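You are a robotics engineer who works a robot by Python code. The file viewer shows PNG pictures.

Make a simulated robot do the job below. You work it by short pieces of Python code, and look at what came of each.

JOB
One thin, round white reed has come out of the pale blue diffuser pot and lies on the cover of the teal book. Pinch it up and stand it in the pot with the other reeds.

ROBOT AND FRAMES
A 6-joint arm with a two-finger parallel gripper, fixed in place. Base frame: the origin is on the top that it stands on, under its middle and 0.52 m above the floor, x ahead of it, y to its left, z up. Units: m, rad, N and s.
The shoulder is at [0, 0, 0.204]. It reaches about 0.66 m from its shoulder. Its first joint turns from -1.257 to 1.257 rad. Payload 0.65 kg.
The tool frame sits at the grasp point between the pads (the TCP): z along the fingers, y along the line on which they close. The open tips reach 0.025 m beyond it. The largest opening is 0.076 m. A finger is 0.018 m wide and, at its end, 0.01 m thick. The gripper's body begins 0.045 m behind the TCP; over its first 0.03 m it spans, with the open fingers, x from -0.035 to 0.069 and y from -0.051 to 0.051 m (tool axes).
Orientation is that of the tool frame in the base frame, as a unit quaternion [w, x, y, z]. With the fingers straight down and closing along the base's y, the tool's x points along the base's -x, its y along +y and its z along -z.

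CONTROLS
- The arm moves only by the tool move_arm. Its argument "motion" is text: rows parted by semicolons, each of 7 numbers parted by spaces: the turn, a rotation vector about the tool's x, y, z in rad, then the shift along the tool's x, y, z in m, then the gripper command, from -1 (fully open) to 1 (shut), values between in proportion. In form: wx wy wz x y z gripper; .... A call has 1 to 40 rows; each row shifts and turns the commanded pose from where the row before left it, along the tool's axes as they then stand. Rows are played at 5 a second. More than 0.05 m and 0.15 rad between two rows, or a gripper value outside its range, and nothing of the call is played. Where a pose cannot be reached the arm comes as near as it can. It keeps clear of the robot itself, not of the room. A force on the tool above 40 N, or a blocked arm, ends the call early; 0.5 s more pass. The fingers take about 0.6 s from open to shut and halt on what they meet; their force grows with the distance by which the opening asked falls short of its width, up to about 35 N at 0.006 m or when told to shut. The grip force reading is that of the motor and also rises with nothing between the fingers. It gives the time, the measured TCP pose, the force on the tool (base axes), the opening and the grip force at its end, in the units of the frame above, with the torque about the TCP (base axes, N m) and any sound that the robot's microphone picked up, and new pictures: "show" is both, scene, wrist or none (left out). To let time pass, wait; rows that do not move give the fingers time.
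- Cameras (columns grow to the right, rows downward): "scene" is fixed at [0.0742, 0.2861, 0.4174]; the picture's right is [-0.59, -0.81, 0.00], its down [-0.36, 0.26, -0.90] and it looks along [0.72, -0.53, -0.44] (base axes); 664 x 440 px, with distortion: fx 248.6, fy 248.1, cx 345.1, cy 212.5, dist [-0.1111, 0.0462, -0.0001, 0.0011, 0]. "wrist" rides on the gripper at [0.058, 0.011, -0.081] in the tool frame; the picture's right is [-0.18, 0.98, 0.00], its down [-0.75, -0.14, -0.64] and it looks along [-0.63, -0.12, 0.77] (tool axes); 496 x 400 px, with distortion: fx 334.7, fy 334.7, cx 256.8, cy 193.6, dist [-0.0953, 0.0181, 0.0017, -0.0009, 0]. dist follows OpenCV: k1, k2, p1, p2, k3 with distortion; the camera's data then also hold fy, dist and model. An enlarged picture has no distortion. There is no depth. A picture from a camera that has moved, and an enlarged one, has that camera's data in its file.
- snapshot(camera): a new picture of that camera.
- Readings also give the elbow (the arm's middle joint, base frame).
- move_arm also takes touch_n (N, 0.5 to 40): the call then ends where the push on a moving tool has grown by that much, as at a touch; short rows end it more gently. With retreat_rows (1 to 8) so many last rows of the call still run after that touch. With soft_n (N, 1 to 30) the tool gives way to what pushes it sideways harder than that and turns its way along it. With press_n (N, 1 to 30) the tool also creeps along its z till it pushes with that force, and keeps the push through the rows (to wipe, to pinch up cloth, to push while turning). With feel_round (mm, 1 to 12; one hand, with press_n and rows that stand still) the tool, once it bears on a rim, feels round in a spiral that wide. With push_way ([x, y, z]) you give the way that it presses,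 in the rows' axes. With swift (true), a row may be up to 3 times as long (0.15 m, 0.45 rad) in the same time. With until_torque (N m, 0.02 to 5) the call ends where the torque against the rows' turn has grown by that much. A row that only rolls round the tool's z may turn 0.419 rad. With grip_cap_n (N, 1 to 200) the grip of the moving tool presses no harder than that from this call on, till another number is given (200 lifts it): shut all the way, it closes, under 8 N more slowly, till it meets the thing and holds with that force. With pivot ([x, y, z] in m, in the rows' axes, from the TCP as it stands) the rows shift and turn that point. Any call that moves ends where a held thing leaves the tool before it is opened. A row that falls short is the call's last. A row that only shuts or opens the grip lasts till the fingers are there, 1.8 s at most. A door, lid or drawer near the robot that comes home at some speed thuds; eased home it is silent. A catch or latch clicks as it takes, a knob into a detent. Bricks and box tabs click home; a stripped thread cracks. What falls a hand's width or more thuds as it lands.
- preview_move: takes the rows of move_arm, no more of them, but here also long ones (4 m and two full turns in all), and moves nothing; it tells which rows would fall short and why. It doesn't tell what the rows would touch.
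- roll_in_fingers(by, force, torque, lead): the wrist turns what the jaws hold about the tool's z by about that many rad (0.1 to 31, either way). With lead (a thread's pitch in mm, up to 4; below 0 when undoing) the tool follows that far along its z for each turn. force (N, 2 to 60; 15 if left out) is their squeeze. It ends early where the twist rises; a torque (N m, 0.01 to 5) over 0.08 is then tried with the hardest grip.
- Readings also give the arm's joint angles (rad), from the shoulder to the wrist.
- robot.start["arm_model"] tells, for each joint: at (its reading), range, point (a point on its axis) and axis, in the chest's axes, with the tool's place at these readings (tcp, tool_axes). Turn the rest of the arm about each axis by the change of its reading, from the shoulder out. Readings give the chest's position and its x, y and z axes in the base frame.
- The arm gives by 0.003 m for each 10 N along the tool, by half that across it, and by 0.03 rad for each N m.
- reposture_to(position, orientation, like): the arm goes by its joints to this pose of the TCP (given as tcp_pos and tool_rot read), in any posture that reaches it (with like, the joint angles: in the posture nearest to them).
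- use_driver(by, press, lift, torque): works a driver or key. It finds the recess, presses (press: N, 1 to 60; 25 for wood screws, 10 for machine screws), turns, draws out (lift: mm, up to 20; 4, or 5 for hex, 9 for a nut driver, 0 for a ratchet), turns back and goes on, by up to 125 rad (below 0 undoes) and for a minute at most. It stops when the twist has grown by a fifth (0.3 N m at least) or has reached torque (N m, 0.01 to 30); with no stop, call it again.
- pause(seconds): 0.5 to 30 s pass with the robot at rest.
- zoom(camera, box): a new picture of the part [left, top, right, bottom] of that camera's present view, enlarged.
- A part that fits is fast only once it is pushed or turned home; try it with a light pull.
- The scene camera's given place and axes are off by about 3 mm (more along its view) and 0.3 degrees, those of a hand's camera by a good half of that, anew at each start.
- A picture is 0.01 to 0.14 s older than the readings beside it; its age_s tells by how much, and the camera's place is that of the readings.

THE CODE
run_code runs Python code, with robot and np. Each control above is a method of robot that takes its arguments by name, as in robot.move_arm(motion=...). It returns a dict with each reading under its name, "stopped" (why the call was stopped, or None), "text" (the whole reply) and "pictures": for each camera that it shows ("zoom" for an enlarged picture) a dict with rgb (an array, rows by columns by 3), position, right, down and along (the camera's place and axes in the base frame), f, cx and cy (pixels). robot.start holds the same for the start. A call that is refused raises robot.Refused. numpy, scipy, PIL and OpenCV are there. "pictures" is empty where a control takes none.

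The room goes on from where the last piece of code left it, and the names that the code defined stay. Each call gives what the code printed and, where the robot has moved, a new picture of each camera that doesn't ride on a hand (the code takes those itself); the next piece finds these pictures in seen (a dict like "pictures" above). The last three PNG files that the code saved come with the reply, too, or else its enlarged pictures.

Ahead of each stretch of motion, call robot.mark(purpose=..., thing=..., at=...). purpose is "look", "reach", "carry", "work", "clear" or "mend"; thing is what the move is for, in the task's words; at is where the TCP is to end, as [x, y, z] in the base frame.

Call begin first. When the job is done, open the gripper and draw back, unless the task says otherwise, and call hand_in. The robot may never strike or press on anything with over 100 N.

Request:
begin()

```text
The code runs in /workdir/runs/start0.
t: 0.0
tcp_pos: [0.1473, 0.2064, 0.3836]
tool_rot: [-0.001, 0.0, 1.0, 0.0]
contact_force: [0.5, 0.2, -0.6]
torque: [0.02, 0.05, -0.02]
width: 0.0759
gripper_force: 0.0
joint angles: [-0.946, 0.087, 0.0, 0.75, 0.0, 1.571, 0.946]
elbow: [0.0123, 0.0137, 0.4012]
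chest position: [-0.0013, -0.0004, 0.2047]
chest axes: [[1.0, 0.0002, 0.0], [-0.0002, 1.0, 0.0], [0.0, 0.0, 1.0]]
at 0 s; pictures: scene
```

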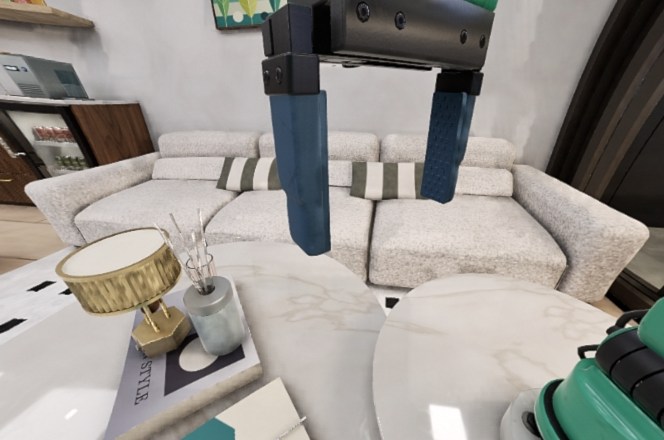

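```python
import numpy as np, cv2
from PIL import Image
print(robot.start.keys())
print(robot.start['arm_model'])
for k,v in robot.start['pictures'].items():
    print(k,{a:b for a,b in v.items() if a!='rgb'})
r=robot.snapshot(camera='wrist')
print(r['text'])
w0=r['pictures']['wrist']
print({a:b for a,b in w0.items() if a!='rgb'})
Image.fromarray(w0['rgb']).resize((992,800),Image.LANCZOS).save('w0.png')
z=robot.zoom(camera='scene',box=[130,190,290,370]); z1=z['pictures']['zoom']; Image.fromarray(z1['rgb']).save('z1.png')
print({a:b for a,b in z1.items() if a!='rgb'}, z1['rgb'].shape)
z=robot.zoom(camera='scene',box=[170,350,330,440]); z2=z['pictures']['zoom']; Image.fromarray(z2['rgb']).save('z2.png')
```

```text
dict_keys(['stopped', 'text', 't', 'tcp_pos', 'tool_rot', 'contact_force', 'torque', 'width', 'gripper_force', 'joint angles', 'elbow', 'chest position', 'chest axes', 'pictures', 'arm_model'])
{'at': [-0.94544, 0.08657, 0.0, 0.74979, -0.00017, 1.57045, 0.94527], 'range': [[-1.20428, 1.20428], [-0.90757, 1.46608], [0.0, 0.0], [0.48869, 2.9147], [-2.86234, 2.86234], [-2.00713, 2.00713], [-3.00197, 3.00197]], 'point': [[0.0, 0.0, -0.104], [0.0, 0.0, 0.0], [0.003, 0.0042, 0.0598], [0.0101, 0.014, 0.1993], [0.0899, 0.1245, 0.3456], [0.1485, 0.2056, 0.3456], [0.1485, 0.2056, 0.2866]], 'axis': [[0.0, 0.0, -1.0], [0.0, 0.0, 0.0], [0.0, 0.0, 0.0], [0.0, 0.0, 0.0], [0.5854, 0.8108, 0.0], [-0.8108, 0.5854, -0.0001], [0.0003, 0.0002, -1.0]], 'slides': [False, False, False, False, False, False, False], 'tcp': [0.1485, 0.2056, 0.1796], 'tool_axes': [[-1.0, -0.0001, -0.0003], [-0.0001, 1.0, 0.0002], [0.0003, 0.0002, -1.0]]}
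scene {'position': array([0.0742, 0.2861, 0.4174]), 'right': array([-0.5874, -0.8093,  0.    ]), 'down': array([-0.3598,  0.2612, -0.8957]), 'along': array([ 0.7249, -0.5262, -0.4446]), 'f': 248.6, 'cx': 345.1, 'cy': 212.5, 'fy': 248.1, 'dist': array([-1.111e-01,  4.620e-02, -1.000e-04,  1.100e-03,  0.000e+00]), 'model': 'radial', 'age_s': 0.032}
wrist {'position': array([0.0898, 0.2178, 0.4634]), 'right': array([ 0.1832,  0.9831, -0.0012]), 'down': array([ 0.7533, -0.1396,  0.6427]), 'along': array([ 0.6317, -0.1187, -0.7661]), 'f': 334.7, 'cx': 256.8, 'cy': 193.6, 'fy': 334.7, 'dist': array([-0.0953,  0.0181,  0.0017, -0.0009,  0.    ]), 'model': 'radial', 'age_s': 0.039}
taken
{'position': array([0.0898, 0.2178, 0.4634]), 'right': array([ 0.1832,  0.9831, -0.0012]), 'down': array([ 0.7533, -0.1396,  0.6427]), 'along': array([ 0.6317, -0.1187, -0.7661]), 'f': 334.7, 'cx': 256.8, 'cy': 193.6, 'fy': 334.7, 'dist': array([-0.0953,  0.0181,  0.0017, -0.0009,  0.    ]), 'model': 'radial', 'age_s': 0.039}
{'position': array([0.0742, 0.2861, 0.4174]), 'right': array([-0.5874, -0.8093,  0.    ]), 'down': array([-0.3598,  0.2612, -0.8957]), 'along': array([ 0.7249, -0.5262, -0.4446]), 'f': 566.0, 'cx': 658.2, 'cy': 54.7, 'age_s': 0.032} (441, 664, 3)
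at 0 s; pictures: w0.png, z1.png, z2.png
```

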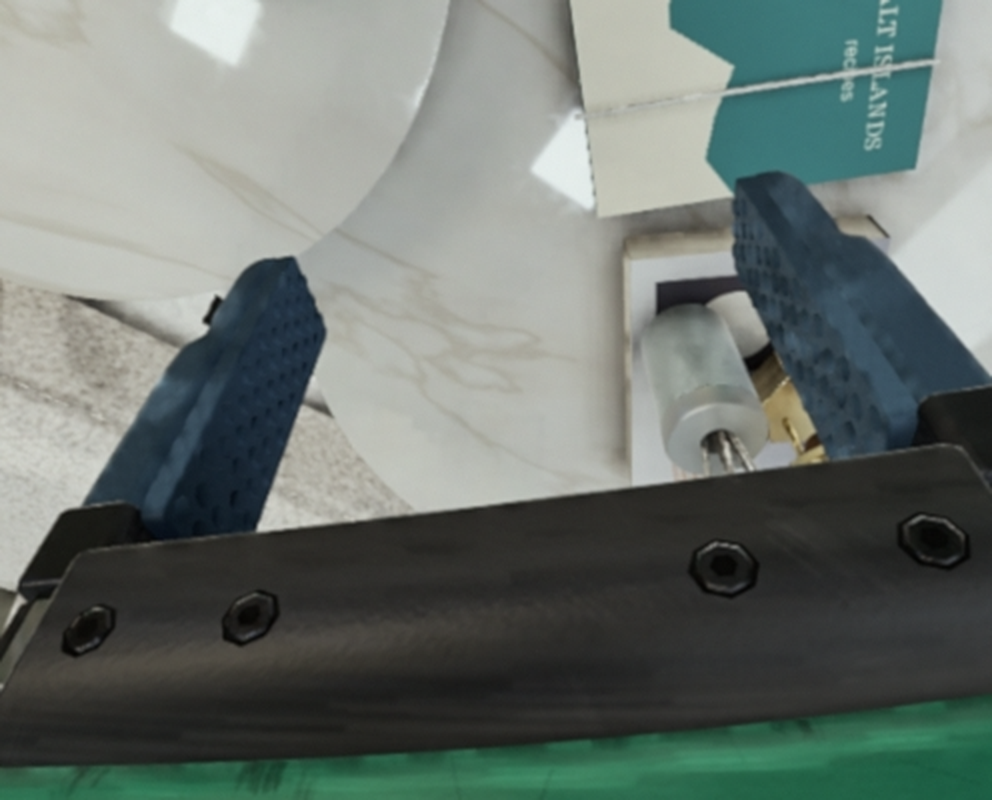

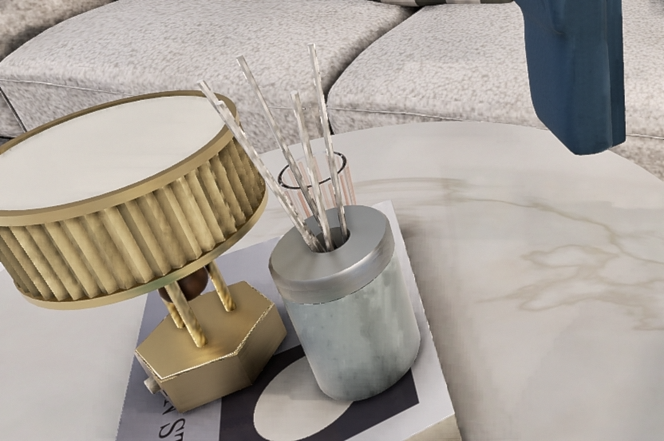

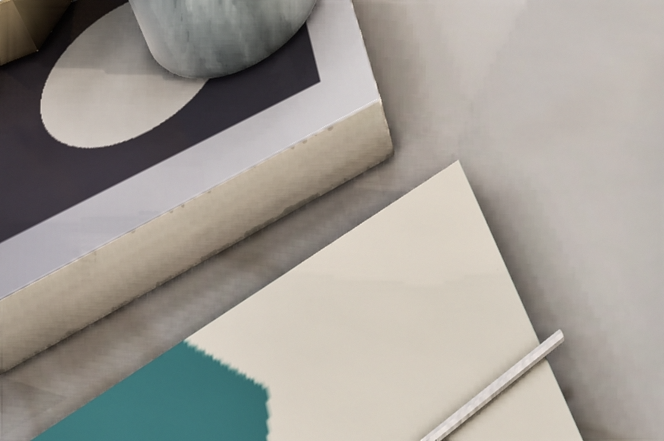

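```python
def zoom(cam,box,name):
    z=robot.zoom(camera=cam,box=box)['pictures']['zoom']; Image.fromarray(z['rgb']).save(name); print(name,z['rgb'].shape,z['f'],z['cx'],z['cy']); return z
z3=zoom('wrist',[280,0,480,130],'z3.png')
z4=zoom('wrist',[300,130,420,250],'z4.png')
z5=zoom('scene',[150,200,260,310],'z5.png')
```

```text
z3.png (394, 496, 3) 760.1 -53.1 508.1
z4.png (394, 496, 3) 1070.0 -89.6 209.6
z5.png (441, 664, 3) 930.6 883.9 49.6
at 0 s; pictures: z3.png, z4.png, z5.png
```

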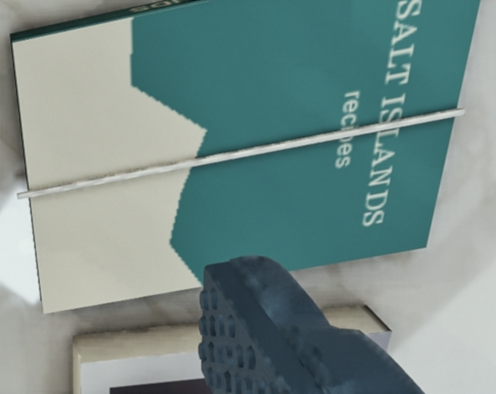

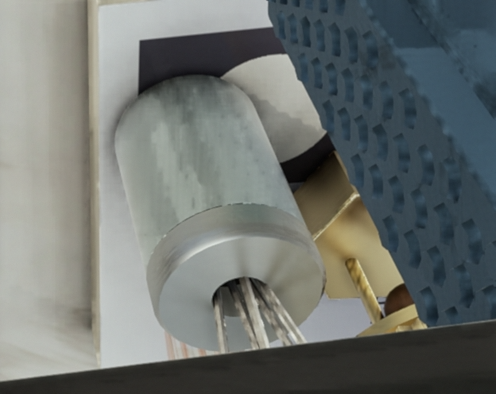

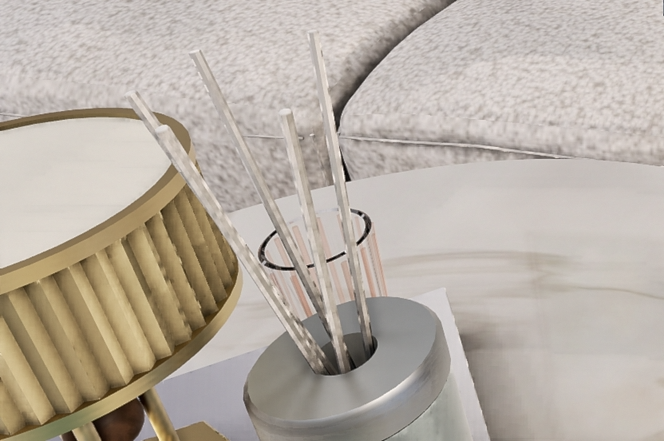

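```python
def ray(p,u,v):
    if 'dist' in p:
        K=np.array([[p['f'],0,p['cx']],[0,p.get('fy',p['f']),p['cy']],[0,0,1]])
        x,y=cv2.undistortPointsIter(np.array([[[u,v]]],float),K,np.array(p['dist']),None,None,(3,100,1e-10))[0,0]
    else:
        x=(u-p['cx'])/p['f']; y=(v-p['cy'])/p['f']
    d=x*np.array(p['right'])+y*np.array(p['down'])+np.array(p['along'])
    return np.array(p['position']),d/np.linalg.norm(d)
def tri(*obs):
    A=np.zeros((3,3));b=np.zeros(3);R=[ray(*o) for o in obs]
    for o,d in R:
        M=np.eye(3)-np.outer(d,d);A+=M;b+=M@o
    X=np.linalg.solve(A,b)
    return X,[round(float(np.linalg.norm(np.cross(X-o,d))),4) for o,d in R]
def onz(p,u,v,z):
    o,d=ray(p,u,v); return o+d*(z-o[2])/d[2]
def proj(p,X):
    X=np.atleast_2d(X)-p['position']
    c=np.stack([X@p['right'],X@p['down'],X@p['along']],1)
    if 'dist' in p:
        K=np.array([[p['f'],0,p['cx']],[0,p.get('fy',p['f']),p['cy']],[0,0,1]])
        return cv2.projectPoints(c,np.zeros(3),np.zeros(3),K,np.array(p['dist']))[0][:,0]
    return np.stack([c[:,0]/c[:,2]*p['f']+p['cx'],c[:,1]/c[:,2]*p['f']+p['cy']],1)
np.set_printoptions(precision=4,suppress=True)
print('reed end',tri((z2,562,334),(z3,18,196)))
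print('book corner',tri((z2,458,160),(z3,44,313)))
print('book teal edge',tri((z2,268,390),(z3,170,243)))
print('big book corner',tri((z2,381,100),(z4,100,5)))
print('dark corner',tri((z2,320,82),(z4,140,40)))
print('mouth',tri((z5,344,354),(z4,241,297)))
for zz in (0,0.02,0.04):
    a=onz(z3,18,196,zz);b=onz(z3,465,112,zz);print(zz,a,b,np.linalg.norm(a-b), onz(z2,562,334,zz))
```

```text
reed end (array([0.2421, 0.2322, 0.0065]), [0.0018, 0.0018])
book corner (array([0.3181, 0.2396, 0.006 ]), [0.0016, 0.0016])
book teal edge (array([0.2842, 0.3184, 0.0111]), [0.0014, 0.0014])
big book corner (array([0.3457, 0.2586, 0.0275]), [0.001, 0.001])
dark corner (array([0.3697, 0.2763, 0.0246]), [0.0011, 0.0011])
mouth (array([0.4293, 0.2966, 0.1407]), [0.0005, 0.0005])
0 [0.2425 0.2316 0.    ] [0.2429 0.4803 0.    ] 0.2487419400897473 [ 0.2465  0.2321 -0.    ]
0.02 [0.2359 0.231  0.02  ] [0.2363 0.469  0.02  ] 0.23800642260637447 [0.2383 0.2347 0.02  ]
0.04 [0.2294 0.2304 0.04  ] [0.2297 0.4576 0.04  ] 0.22727090512300172 [0.23   0.2372 0.04  ]
at 0 s; pictures: none, as the robot has not moved
```

```python
from scipy.spatial.transform import Rotation as Rot, Slerp
def q2R(q): return Rot.from_quat([q[1],q[2],q[3],q[0]]).as_matrix()
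def R2q(R):
    x,y,z,w=Rot.from_matrix(R).as_quat(); return [float(w),float(x),float(y),float(z)]
def rows_from(p0,R0,poses):
    rows=[]
    for p,R,g in poses:
        w=Rot.from_matrix(R0.T@R).as_rotvec(); d=R0.T@(np.array(p)-p0)
        rows.append(' '.join('%.5f'%v for v in [*w,*d,g])); p0,R0=np.array(p),R
    return '; '.join(rows)
def Rxz(x,z):
    z=np.array(z,float);z/=np.linalg.norm(z);x=np.array(x,float);x-=z*(x@z);x/=np.linalg.norm(x)
    return np.stack([x,np.cross(z,x),z],1)
p0=np.array(robot.start['tcp_pos']);R0=q2R(robot.start['tool_rot'])
for x in ([0,-1,0],[0,1,0]):
    r=robot.preview_move(motion=rows_from(p0,R0,[([0.24,0.26,0.03],Rxz(x,[0,0,-1]),0)]))
    print(r)
for rr in (0.42,0.44,0.46,0.48,0.5):
    r=robot.preview_move(motion=rows_from(p0,R0,[([rr*0.6,rr*0.8,0.04],R0,0)]))
    print(rr,r['text'])
```

```text
{'stopped': None, 'text': 'every row is in reach', 'every row is in reach': '', 'pictures': {}}
{'stopped': None, 'text': 'every row is in reach', 'every row is in reach': '', 'pictures': {}}
0.42 every row is in reach
0.44 every row is in reach
0.46 every row is in reach
0.48 every row is in reach
0.5 every row is in reach
at 0 s; pictures: scene
```

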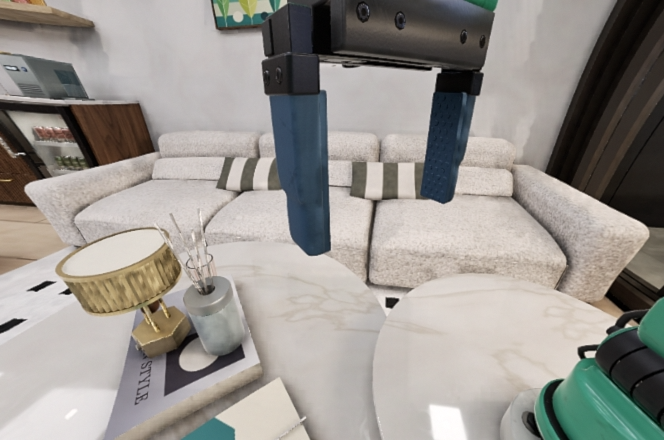

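```python
z6=zoom('scene',[180,265,240,305],'z6.png')
z7=zoom('scene',[260,400,320,440],'z7.png')
z8=zoom('scene',[260,160,470,270],'z8.png')
```

```text
z6.png (441, 664, 3) 2465.2 1732.8 -533.1
z7.png (441, 664, 3) 2380.4 898.0 -1899.7
z8.png (441, 664, 3) 766.0 267.5 212.2
at 0 s; pictures: z6.png, z7.png, z8.png
```

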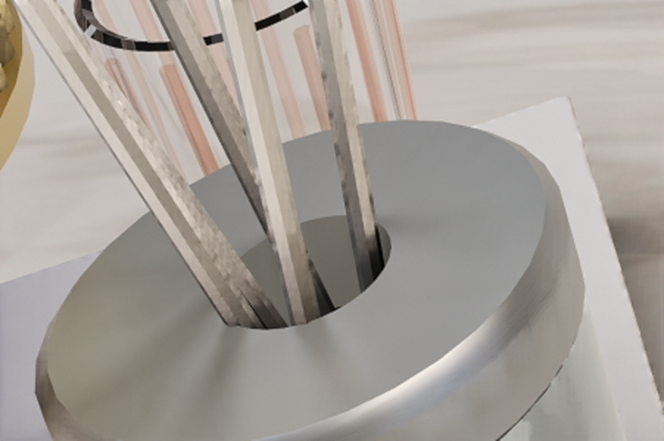

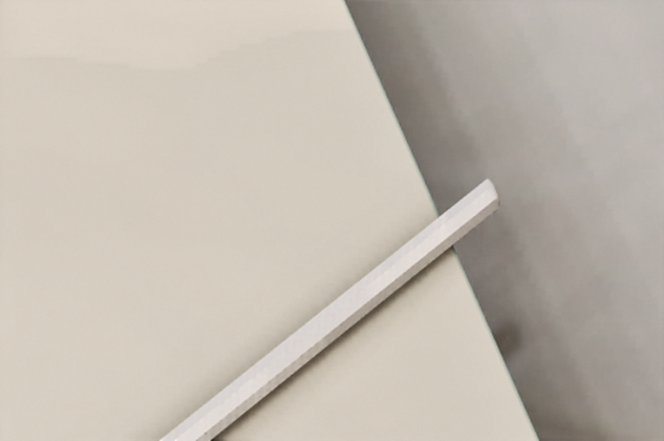

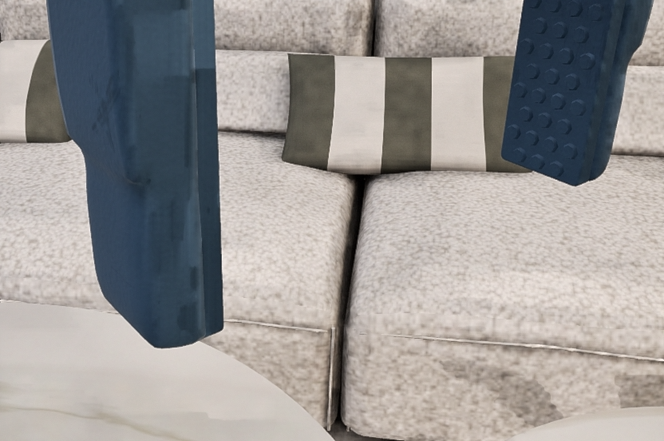

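```python
for rr in (0.52,0.55,0.6,0.65,0.8):
    r=robot.preview_move(motion=rows_from(p0,R0,[([rr*0.6,rr*0.8,0.04],R0,0)]))
    print(rr,r['text'])
def hz(a,pitch=0): a=np.radians(a);pitch=np.radians(pitch); return np.array([np.cos(a)*np.cos(pitch),np.sin(a)*np.cos(pitch),-np.sin(pitch)])
for sx in (-1,1):
  for az in (-10,10,35,60,80):
    Rg=Rxz([0,sx,0],[0,0,-1]); Ri=Rxz([0,0,-sx],hz(az))
    M=np.array([0.43,0.297,0])-0.022*hz(az)
    r=robot.preview_move(motion=rows_from(p0,R0,[([0.24,0.26,0.03],Rg,0),([0.24,0.26,0.25],Rg,0),(M+[0,0,0.39],Ri,0),(M+[0,0,0.25],Ri,0)]))
    print(sx,az,r['text'])
```

```text
0.52 would fall short: row 1 (row 1: joint 2 at its end (1 is at the shoulder); short by 0.033 m and 0.0 rad; no clear posture reaches the last pose from here; it does with the tool turned by [0.524, 0.0, 0.0] rad about the base axes)
0.55 would fall short: row 1 (row 1: the arm is stretched; short by 0.084 m and 0.0 rad; no clear posture reaches the last pose from here)
0.6 would fall short: row 1 (row 1: the arm is stretched; short by 0.169 m and 0.0 rad; no clear posture reaches the last pose from here)
0.65 would fall short: row 1 (row 1: the arm is stretched; short by 0.248 m and 0.0 rad; no clear posture reaches the last pose from here)
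0.8 would fall short: row 1 (row 1: the arm is stretched; short by 0.45 m and 0.0 rad; no clear posture reaches the last pose from here)
-1 -10 every row is in reach
-1 10 every row is in reach
-1 35 every row is in reach
-1 60 would fall short: row 3, 4 (row 3: joint 6 at its end (1 is at the shoulder); short by 0.05 m and 0.593 rad; another posture of the arm reaches the last pose)
-1 80 would fall short: row 3, 4 (row 3: joint 6 at its end (1 is at the shoulder); short by 0.079 m and 1.012 rad; another posture of the arm reaches the last pose)
1 -10 every row is in reach
1 10 every row is in reach
1 35 every row is in reach
1 60 every row is in reach
1 80 every row is in reach
at 0 s; pictures: scene
```

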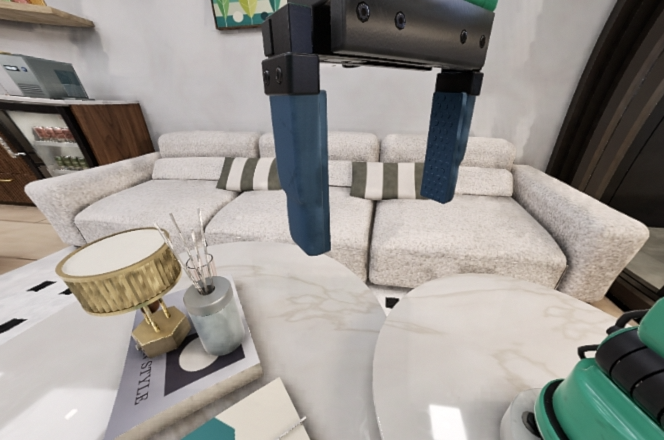

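```python
log=[dict(robot.start)]
cmd={'p':p0.copy(),'R':R0.copy(),'g':-1.0}
def ease(t): return 0.5-0.5*np.cos(np.pi*t)
def line(p,R,g,n,e=ease):
    S=Slerp([0,1],Rot.from_matrix([cmd['R'],R])); out=[]
    for i in range(1,n+1):
        s=float(np.clip(e(i/n),0,1)); out.append((cmd['p']+(np.array(p)-cmd['p'])*s,S(s).as_matrix(),cmd['g']+(g-cmd['g'])*s))
    return out
def play(poses,**kw):
    r=robot.move_arm(motion=rows_from(cmd['p'],cmd['R'],poses),**kw)
    log.append(r); print(r['text'])
    if r['stopped']: cmd.update(p=np.array(r['tcp_pos']),R=q2R(r['tool_rot']),g=poses[-1][2])
    else: cmd.update(p=np.array(poses[-1][0]),R=poses[-1][1],g=poses[-1][2])
    return r
def G(w): return 1-2*w/0.076
# keep sharp start views for later triangulation
s0=robot.start['pictures']['scene']
W0={}
for nm,box in dict(a=[280,20,380,120],b=[380,0,480,100],c=[305,105,385,175],d=[325,185,395,245],e=[100,110,200,280],f=[350,70,496,240]).items():
    W0[nm]=robot.zoom(camera='wrist',box=box)['pictures']['zoom']
Rg=Rxz([0,-1,0],[0,0,-1])
robot.mark(purpose='reach',thing='white reed on the teal book',at=[0.241,0.251,0.03])
P=line([0.241,0.251,0.09],Rg,G(0.026),18)
print(robot.preview_move(motion=rows_from(cmd['p'],cmd['R'],P))['text'])
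r=play(P,show='both')
w1=r['pictures']['wrist']; s1=r['pictures']['scene']
Image.fromarray(w1['rgb']).resize((992,800),Image.LANCZOS).save('w1.png')
```

```text
every row is in reach
t: 3.9
tcp_pos: [0.2426, 0.25, 0.0902]
tool_rot: [-0.001, 0.708, -0.706, 0.0]
contact_force: [0.3, 0.3, -0.1]
torque: [-0.01, -0.01, -0.02]
width: 0.0256
gripper_force: 0.1
joint angles: [-0.799, 0.478, 0.0, 2.248, 0.0, 1.569, -0.771]
elbow: [0.0622, 0.0671, 0.3824]
joints allow a turn about the tool's z of: [3.665, -2.094]
chest position: [-0.0013, -0.0004, 0.2047]
chest axes: [[1.0, 0.0, 0.0], [0.0, 1.0, 0.0], [0.0, 0.0, 1.0]]
at 4 s; pictures: scene, w1.png
```

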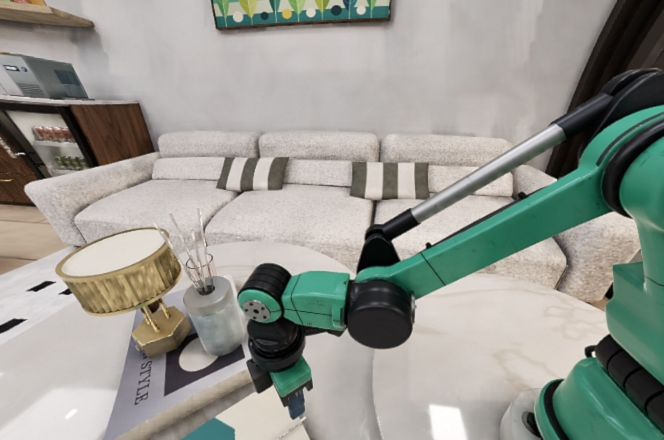

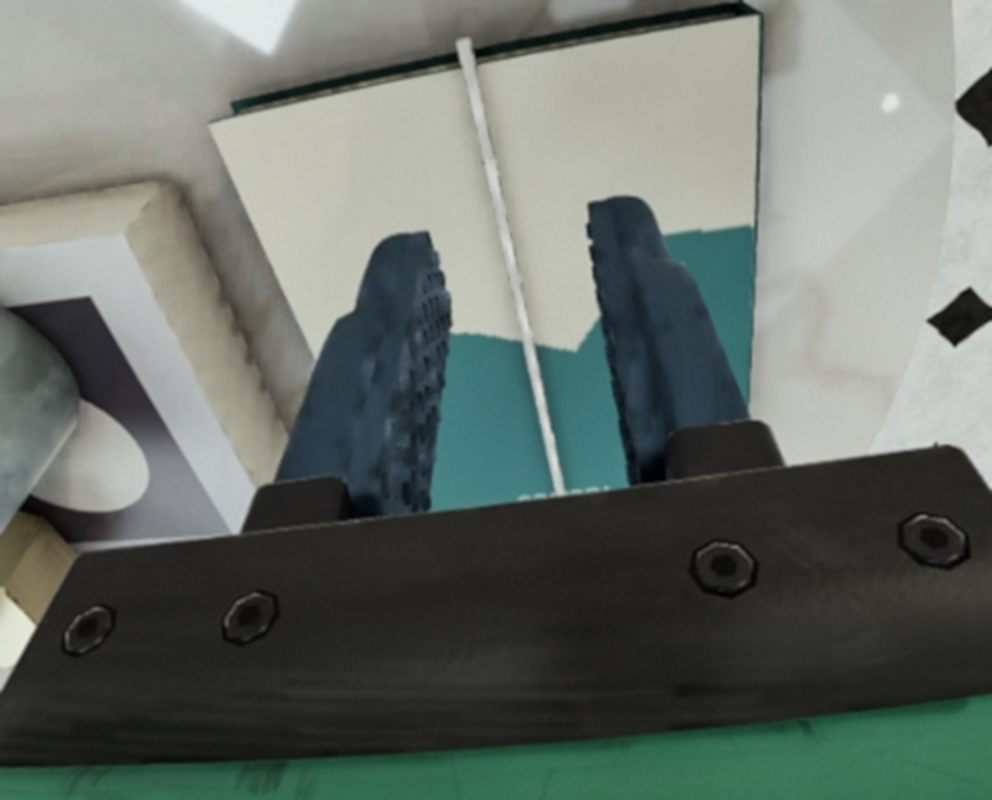

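```python
W1={}
for nm,box in dict(a=[190,0,280,72],b=[220,140,320,250],c=[80,30,160,100],d=[0,85,110,200],e=[330,0,400,130]).items():
    W1[nm]=robot.zoom(camera='wrist',box=box)['pictures']['zoom']
def mosaic(ps,name,cols=2):
    h,w=ps[0]['rgb'].shape[:2]; W=500 if w<=500 else 700; H=400 if h<=400 else 450
    rows=(len(ps)+cols-1)//cols; im=np.zeros((rows*H,cols*W,3),np.uint8)
    for i,p in enumerate(ps):
        a=p['rgb']; im[(i//cols)*H:(i//cols)*H+a.shape[0],(i%cols)*W:(i%cols)*W+a.shape[1]]=a
    Image.fromarray(im).save(name)
mosaic([W1[k] for k in 'abcd'],'m1.png'); mosaic([W0[k] for k in 'abcd'],'m0.png')
f=lambda u,v:((u+0.5)/2-0.5,(v+0.5)/2-0.5)
print('reed end',tri((w1,*f(463,39)),(z3,18,196)),tri((w1,*f(463,39)),(z2,562,334)))
print('book corner',tri((w1,*f(209,123)),(z3,44,313)),tri((w1,*f(209,123)),(z2,458,160)))
print('teal peak',tri((w1,*f(578,351)),(z3,206,130)))
print('dark',tri((w1,*f(90,296)),(z4,140,40)),tri((w1,*f(90,296)),(z2,320,82)))
```

```text
reed end (array([ 0.2551,  0.2325, -0.0387]), [0.0003, 0.0003]) (array([ 0.2534,  0.229 , -0.0186]), [0.001, 0.001])
book corner (array([ 0.3411,  0.2411, -0.0434]), [0.0, 0.0]) (array([ 0.3329,  0.2368, -0.0214]), [0.0028, 0.0028])
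teal peak (array([ 0.2369,  0.3495, -0.0373]), [0.0001, 0.0001])
dark (array([ 0.397 ,  0.2813, -0.0197]), [0.0003, 0.0003]) (array([ 0.3927,  0.2767, -0.0095]), [0.0032, 0.0032])
at 4 s; pictures: m1.png, m0.png
```

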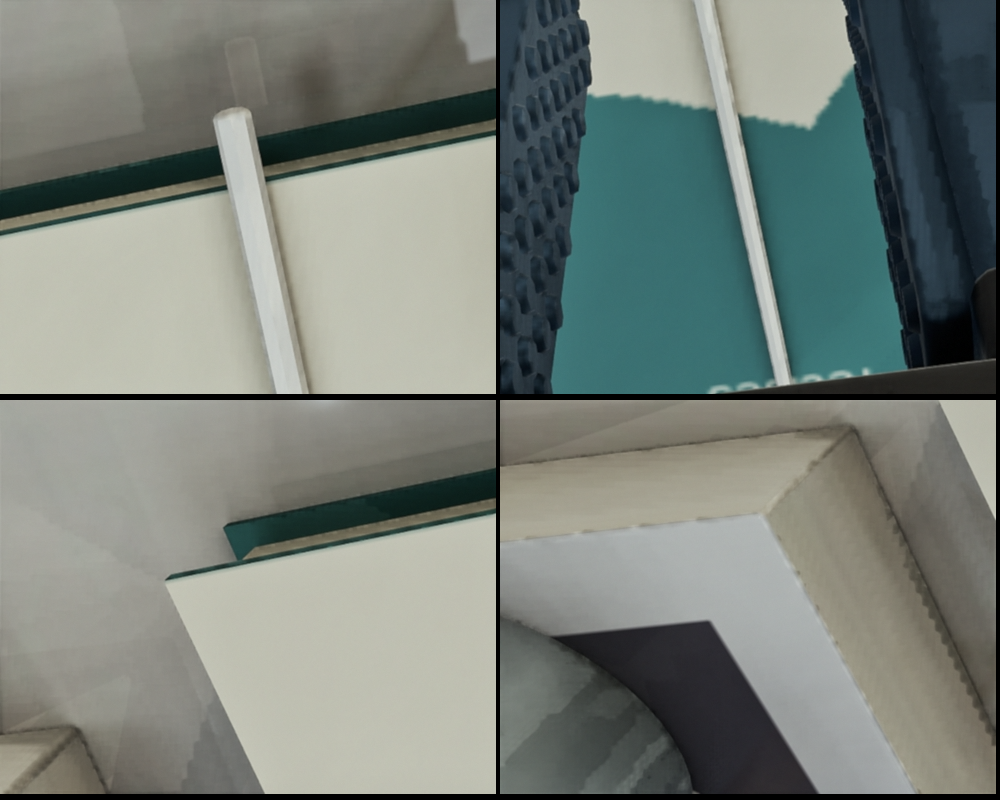

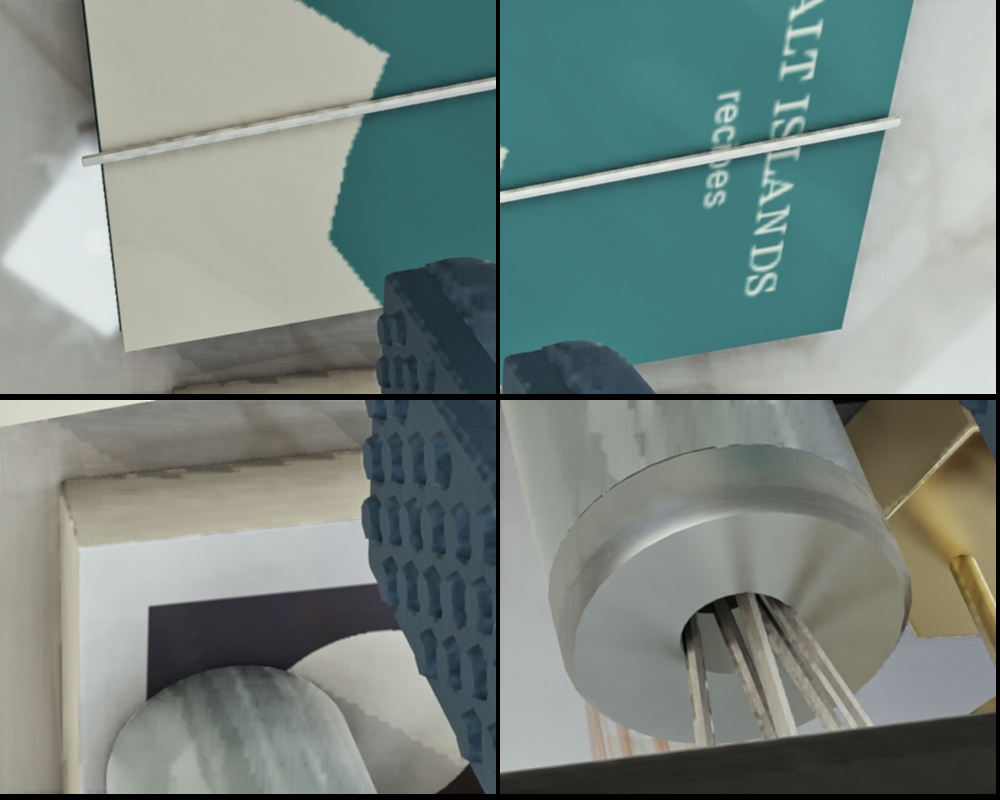

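```python
from scipy.optimize import least_squares
# views: name -> (kind, tool rotation)
views={'s':('s',None),'w0':('w',R0),'w1':('w',Rg)}
OBS=[
('re','s',z7,493,193),('re','w0',W0['a'],83,161),('re','w1',W1['a'],233,115),
('bc','s',z2,458,160),('bc','w0',W0['a'],125,352),('bc','w1',W1['c'],164,181),
('dk','s',z2,320,82),('dk','w0',W0['c'],149,206),('dk','w1',W1['d'],210,221),
('bb','s',z2,381,100),('bb','w0',W0['c'],79,147),('bb','w1',W1['d'],263,115),
('tp','w0',W0['a'],389,55),('tp','w1',W1['b'],312,129),
('te','s',z2,268,390),('te','w0',W0['a'],330,238),
('rf','w0',W0['b'],400,122),('bf','w0',W0['b'],342,329),
('bn','w0',z3,14,42),('bn','w1',w1,*f(759,14)),
('mo','s',z5,344,354),('mo','w0',W0['d'],241,232),
]
PLANES={'cover':[('bc',0),('tp',0),('te',0),('bf',0),('bn',0),('re',0.002),('rf',0.002)],'big':[('dk',0),('bb',0)]}
def corr(p,v,C):
    kind,Rt=views[v]
    if kind=='s': dR=Rot.from_rotvec(C['s'][:3]).as_matrix(); dp=C['s'][3:]
    else: dR=Rot.from_rotvec(Rt@C['w'][:3]+C[v][:3]).as_matrix(); dp=Rt@C['w'][3:]+C[v][3:]
    q=dict(p); q['position']=p['position']+dp
    for k in('right','down','along'): q[k]=dR@p[k]
    return q
def BA(extra=None,init={}):
    names=list(dict.fromkeys(o[0] for o in OBS))+[k for k in init if k not in [o[0] for o in OBS]]; cams=['s','w']+[v for v in views if v!='s']
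    X0=[]
    for n in names:
        ob=[o[2:] for o in OBS if o[0]==n]
        X0.append(init[n] if n in init else tri(*ob)[0] if len(ob)>1 else onz(*ob[0],-0.03))
    def unpack(x): return {c:x[6*i:6*i+6] for i,c in enumerate(cams)},{n:x[6*len(cams)+3*i:][:3] for i,n in enumerate(names)}
    def res(x):
        C,X=unpack(x); r=[]
        for n,v,p,u,vv in OBS:
            r+=list((proj(corr(p,v,C),X[n])[0]-[u,vv])/p['f']/max(0.001,1.0/p['f']))
        r+=list(C['s'][:3]/0.005)+list(C['s'][3:]/0.004)+list(C['w'][:3]/0.003)+list(C['w'][3:]/0.002)
        for c in cams[2:]: r+=list(C[c][:3]/0.0015)+list(C[c][3:]/0.0006)
        for L in PLANES.values():
            zs=np.array([X[n][2]-d for n,d in L]); r+=list((zs-zs.mean())/0.0003)
        if extra: r+=list(extra(C,X))
        return np.array(r)
    s=least_squares(res,np.r_[np.zeros(6*len(cams)),np.ravel(X0)],x_scale=0.003)
    cov=np.linalg.pinv(s.jac.T@s.jac); C,X=unpack(s.x); _,S=unpack(np.sqrt(np.diag(cov)))
    print('chi2',2*s.cost,'dof',len(s.fun)-len(s.x))
    for c in C: print(c,C[c])
    for n in X: print(n,X[n],S[n])
    print([(o[0],o[1],round(float(np.hypot(*s.fun[2*i:2*i+2])),1)) for i,o in enumerate(OBS) if np.hypot(*s.fun[2*i:2*i+2])>1.5])
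    return C,X
C,X=BA()
zc=X['re'][2]
for p,u,v in [(W1['a'],233,115),(W1['a'],291,392),(W1['b'],205,0),(W1['b'],282,380)]:
    print(onz(corr(p,'w1',C),u,v,zc))
```

```text
chi2 7.474017548582109 dof 23
s [ 0.002   0.0034  0.001  -0.0048  0.0034  0.0001]
w [ 0.0005  0.0007  0.0003 -0.0005 -0.0001  0.    ]
w0 [ 0.     -0.0002  0.      0.0001 -0.     -0.    ]
w1 [-0.0003 -0.0001 -0.0001 -0.     -0.0001  0.    ]
re [ 0.2545  0.2323 -0.0353] [0.001  0.001  0.0024]
bc [ 0.3387  0.24   -0.0373] [0.0013 0.001  0.0024]
dk [ 0.3949  0.2804 -0.0167] [0.0017 0.0011 0.0025]
bb [ 0.3708  0.2609 -0.0166] [0.0015 0.0011 0.0025]
tp [ 0.2377  0.3498 -0.0372] [0.001  0.0011 0.0024]
te [ 0.304   0.3278 -0.0373] [0.0012 0.0011 0.0024]
rf [ 0.2546  0.4994 -0.0353] [0.0014 0.0016 0.0024]
bf [ 0.3382  0.4959 -0.0373] [0.0017 0.0017 0.0024]
bn [ 0.1706  0.2403 -0.0373] [0.001  0.001  0.0024]
mo [0.4546 0.3023 0.1158] [0.0049 0.0014 0.0045]
[]
[ 0.2545  0.2323 -0.0353]
[ 0.2546  0.2629 -0.0353]
[ 0.2544  0.3129 -0.0353]
[ 0.2554  0.4279 -0.0353]
at 4 s; pictures: none, as the robot has not moved
```

```python
cmd['p']=np.array([0.2424,0.2501,0.0901])
robot.mark(purpose='reach',thing='white reed on the teal book',at=[0.2546,0.252,-0.012])
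r=play(line([0.2546,0.252,-0.003],Rg,G(0.020),8),show='wrist')
w2=r['pictures']['wrist']
Image.fromarray(w2['rgb']).resize((992,800),Image.LANCZOS).save('w2.png')
W2={'a':zoom('wrist',[190,20,330,130],'w2a.png'),'b':zoom('wrist',[200,120,340,260],'w2b.png')}
```

```text
t: 6.1
tcp_pos: [0.2553, 0.2528, -0.0025]
tool_rot: [-0.001, 0.707, -0.707, 0.0]
contact_force: [0.1, -0.3, 0.0]
torque: [0.0, -0.01, -0.05]
width: 0.0201
gripper_force: 0.0
joint angles: [-0.784, 0.871, 0.0, 2.581, -0.002, 1.569, -0.789]
elbow: [0.107, 0.1052, 0.3352]
joints allow a turn about the tool's z of: [3.665, -2.094]
chest position: [-0.0013, -0.0004, 0.2047]
chest axes: [[1.0, 0.0, 0.0], [0.0, 1.0, 0.0], [0.0, 0.0, 1.0]]
w2a.png (394, 496, 3) 1140.2 236.1 611.7
w2b.png (394, 496, 3) 932.3 210.3 207.6
at 6 s; pictures: scene, w2.png, w2a.png, w2b.png
```

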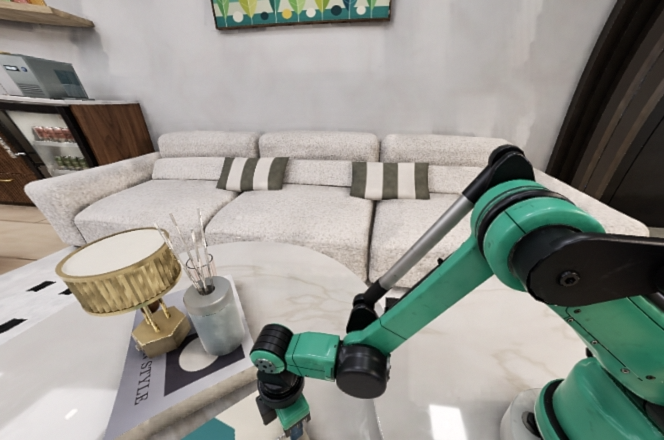

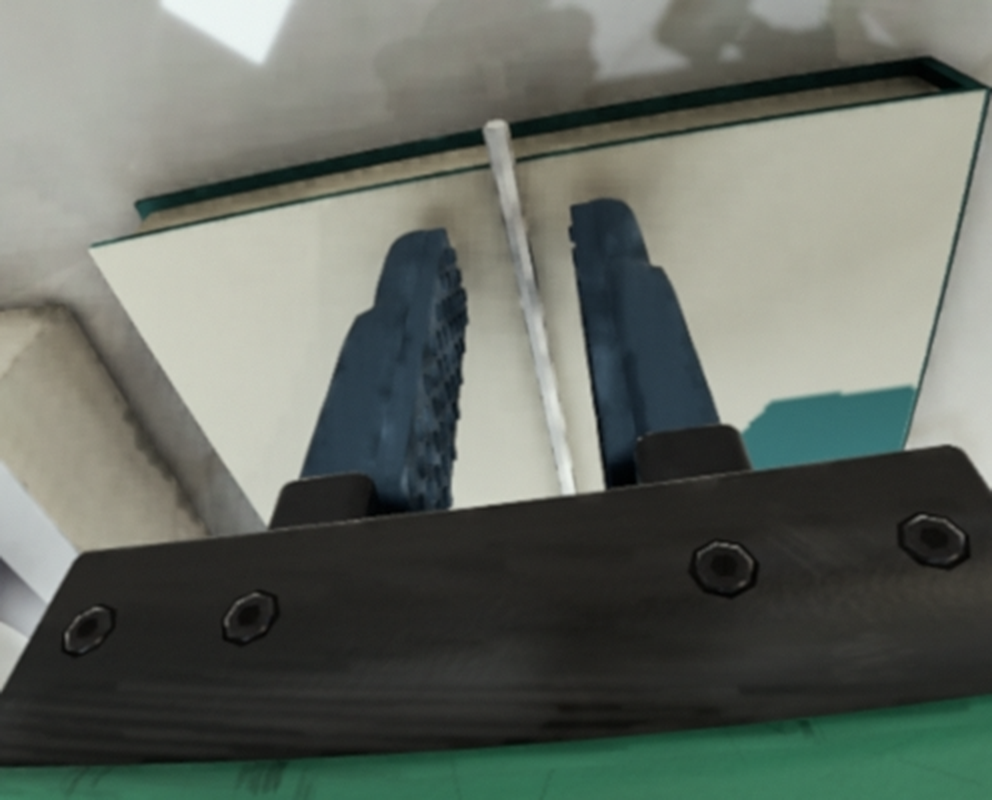

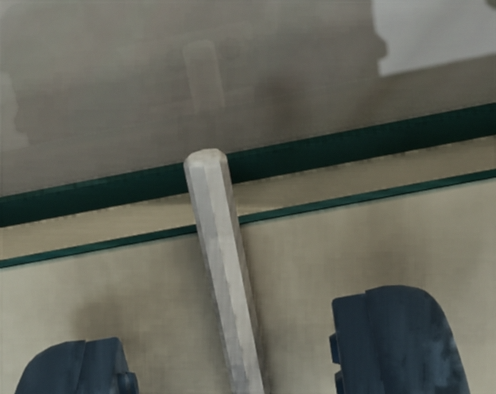

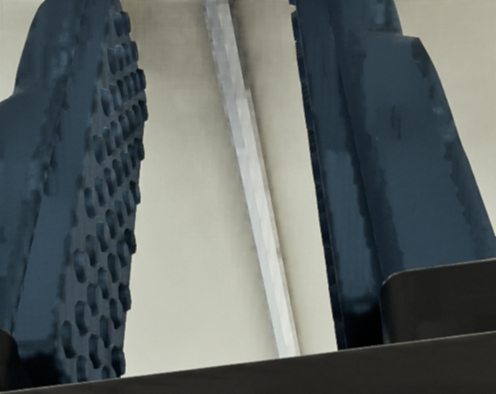

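```python
views['w2']=('w',Rg)
OBS+=[('re','w2',W2['a'],205,160),('bc','w2',w2,*f(89,248)),('bn','w2',w2,*f(985,92))]
C,X=BA()
print('dia',44/1140*float((X['re']-w2['position'])@w2['along']))
for p,u,v in [(W2['a'],205,160),(W2['b'],289,355)]: print(onz(corr(p,'w2',C),u,v,X['re'][2]))
# finger tip inner corners
for u,v in [(120,338),(333,299)]: print(onz(corr(W2['a'],'w2',C),u,v,-0.0275))
```

```text
chi2 9.845384828609149 dof 29
s [ 0.0022  0.0032  0.0009 -0.0048  0.0037  0.0003]
w [ 0.0009  0.0002  0.0001 -0.0004  0.0003  0.0001]
w0 [ 0.0001 -0.0003 -0.      0.0001  0.      0.    ]
w1 [-0.0003 -0.0007 -0.0003  0.0005  0.0001 -0.0001]
w2 [-0.0001  0.0003  0.0002 -0.0005 -0.0002  0.0001]
re [ 0.2549  0.2326 -0.0358] [0.001  0.0009 0.0021]
bc [ 0.3392  0.2403 -0.0379] [0.0011 0.001  0.0021]
dk [ 0.3955  0.2807 -0.0171] [0.0015 0.0011 0.0023]
bb [ 0.3714  0.2612 -0.017 ] [0.0014 0.001  0.0023]
tp [ 0.238   0.3502 -0.0377] [0.001  0.001  0.0021]
te [ 0.3045  0.3282 -0.0378] [0.0011 0.001  0.0021]
rf [ 0.2549  0.5    -0.0358] [0.0013 0.0014 0.0021]
bf [ 0.3387  0.4964 -0.0378] [0.0015 0.0014 0.0021]
bn [ 0.1709  0.2405 -0.0379] [0.0009 0.0009 0.0021]
mo [0.4545 0.3026 0.1161] [0.0049 0.0013 0.0044]
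[]
dia 0.004275822586387313
[ 0.2549  0.2326 -0.0358]
[ 0.2548  0.3266 -0.0358]
[ 0.266   0.2454 -0.0275]
[ 0.2445  0.2452 -0.0275]
at 6 s; pictures: none, as the robot has not moved
```

```python
g=cmd['g']
P=[(np.array([0.2546,0.252,z]),Rg,g) for z in (-0.006,-0.0085,-0.010,-0.011,-0.012,-0.013,-0.014,-0.015,-0.016,-0.017)]
r=play(P,touch_n=2.0,show='wrist')
w3=r['pictures']['wrist']
W3={'a':zoom('wrist',[190,40,330,150],'w3a.png')}
```

```text
t: 8.0
tcp_pos: [0.2561, 0.2522, -0.0108]
tool_rot: [-0.001, 0.707, -0.707, 0.0]
contact_force: [0.0, 0.2, 0.6]
torque: [0.0, 0.0, -0.01]
width: 0.0201
gripper_force: 0.0
joint angles: [-0.78, 0.909, 0.0, 2.611, 0.0, 1.569, -0.792]
elbow: [0.1148, 0.1125, 0.3258]
joints allow a turn about the tool's z of: [3.665, -2.094]
chest position: [-0.0013, -0.0004, 0.2047]
chest axes: [[1.0, 0.0, 0.0], [0.0, 1.0, 0.0], [0.0, 0.0, 1.0]]
stopped in row 7: the force on the tool changed by as much as was asked; the commanded pose now lies on the row's line, as far along as the tool got
w3a.png (394, 496, 3) 1154.8 236.1 545.0
at 8 s; pictures: scene, w3a.png
```

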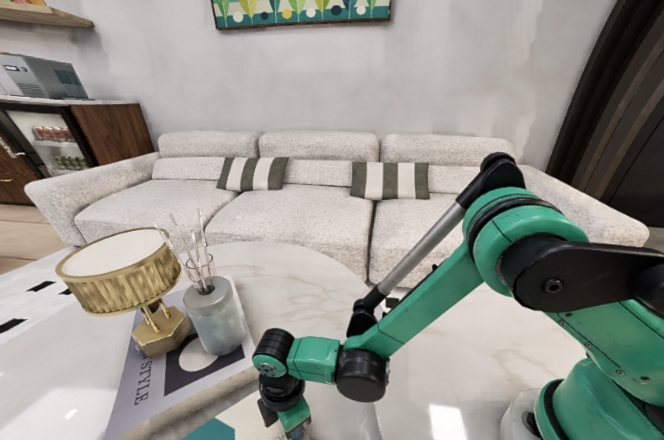

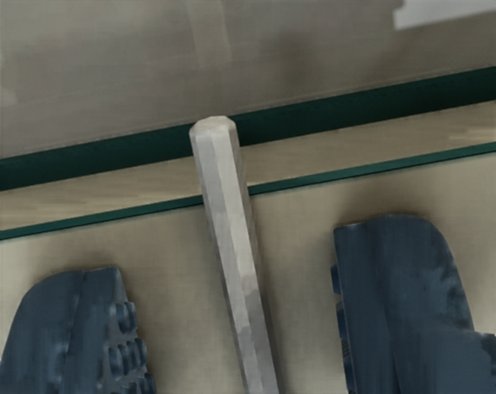

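```python
cmd['p']=np.array([0.2552,0.2522,-0.011])
r=play([(cmd['p'],cmd['R'],1.0)],grip_cap_n=14,show='wrist')
cmd['R']=Rg
w4=r['pictures']['wrist']
W4={'a':zoom('wrist',[190,40,330,150],'w4a.png'),'b':zoom('wrist',[200,120,340,260],'w4b.png')}
```

```text
t: 9.3
tcp_pos: [0.256, 0.2522, -0.0106]
tool_rot: [-0.001, 0.707, -0.707, 0.0]
contact_force: [-0.4, 0.4, 1.0]
mean force: [-0.04, -0.05, 0.24]
torque: [0.03, 0.01, -0.04]
width: 0.003
gripper_force: 35.3
joint angles: [-0.78, 0.909, 0.0, 2.609, -0.002, 1.569, -0.791]
elbow: [0.1148, 0.1125, 0.3258]
joints allow a turn about the tool's z of: [3.665, -2.094]
chest position: [-0.0013, -0.0004, 0.2047]
chest axes: [[1.0, 0.0, 0.0], [0.0, 1.0, 0.0], [0.0, 0.0, 1.0]]
w4a.png (394, 496, 3) 1154.8 236.1 545.0
w4b.png (394, 496, 3) 932.3 210.3 207.6
at 9 s; pictures: scene, w4a.png, w4b.png
```

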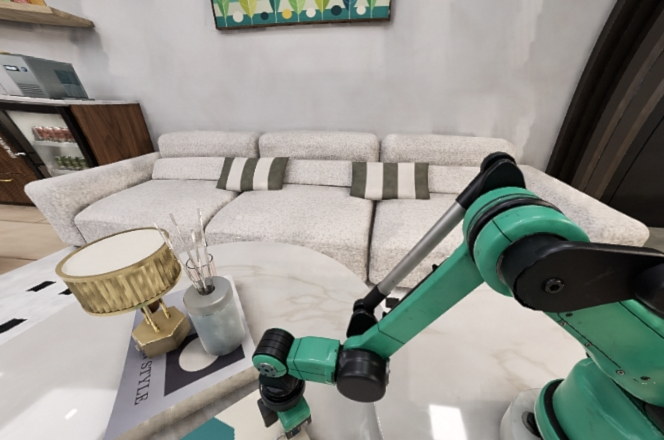

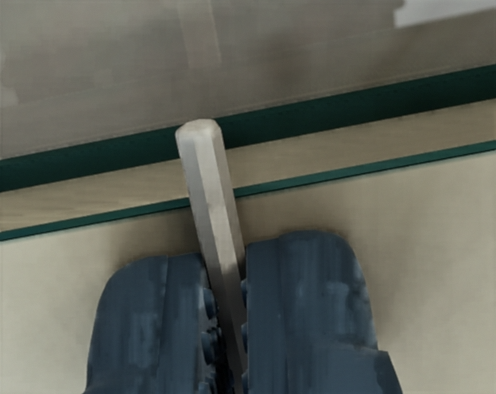

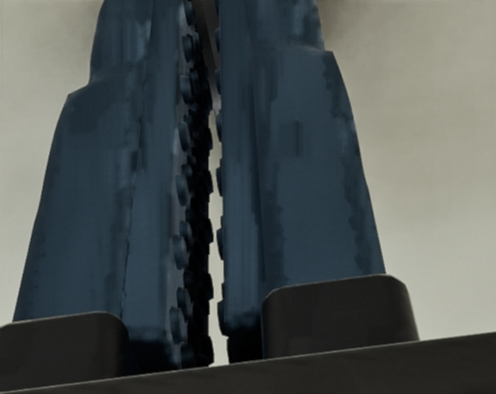

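```python
S={'top':zoom('scene',[148,203,214,247],'st.png'),'mid':zoom('scene',[160,235,235,300],'sm.png')}
Image.fromarray(W0['d']['rgb'][150:394,120:400]).resize((1120,976),Image.LANCZOS).save('w0d.png')
```

```text
st.png (441, 664, 3) 2222.5 1873.1 101.0
sm.png (441, 664, 3) 1560.7 1304.5 -145.1
at 9 s; pictures: st.png, sm.png, w0d.png
```

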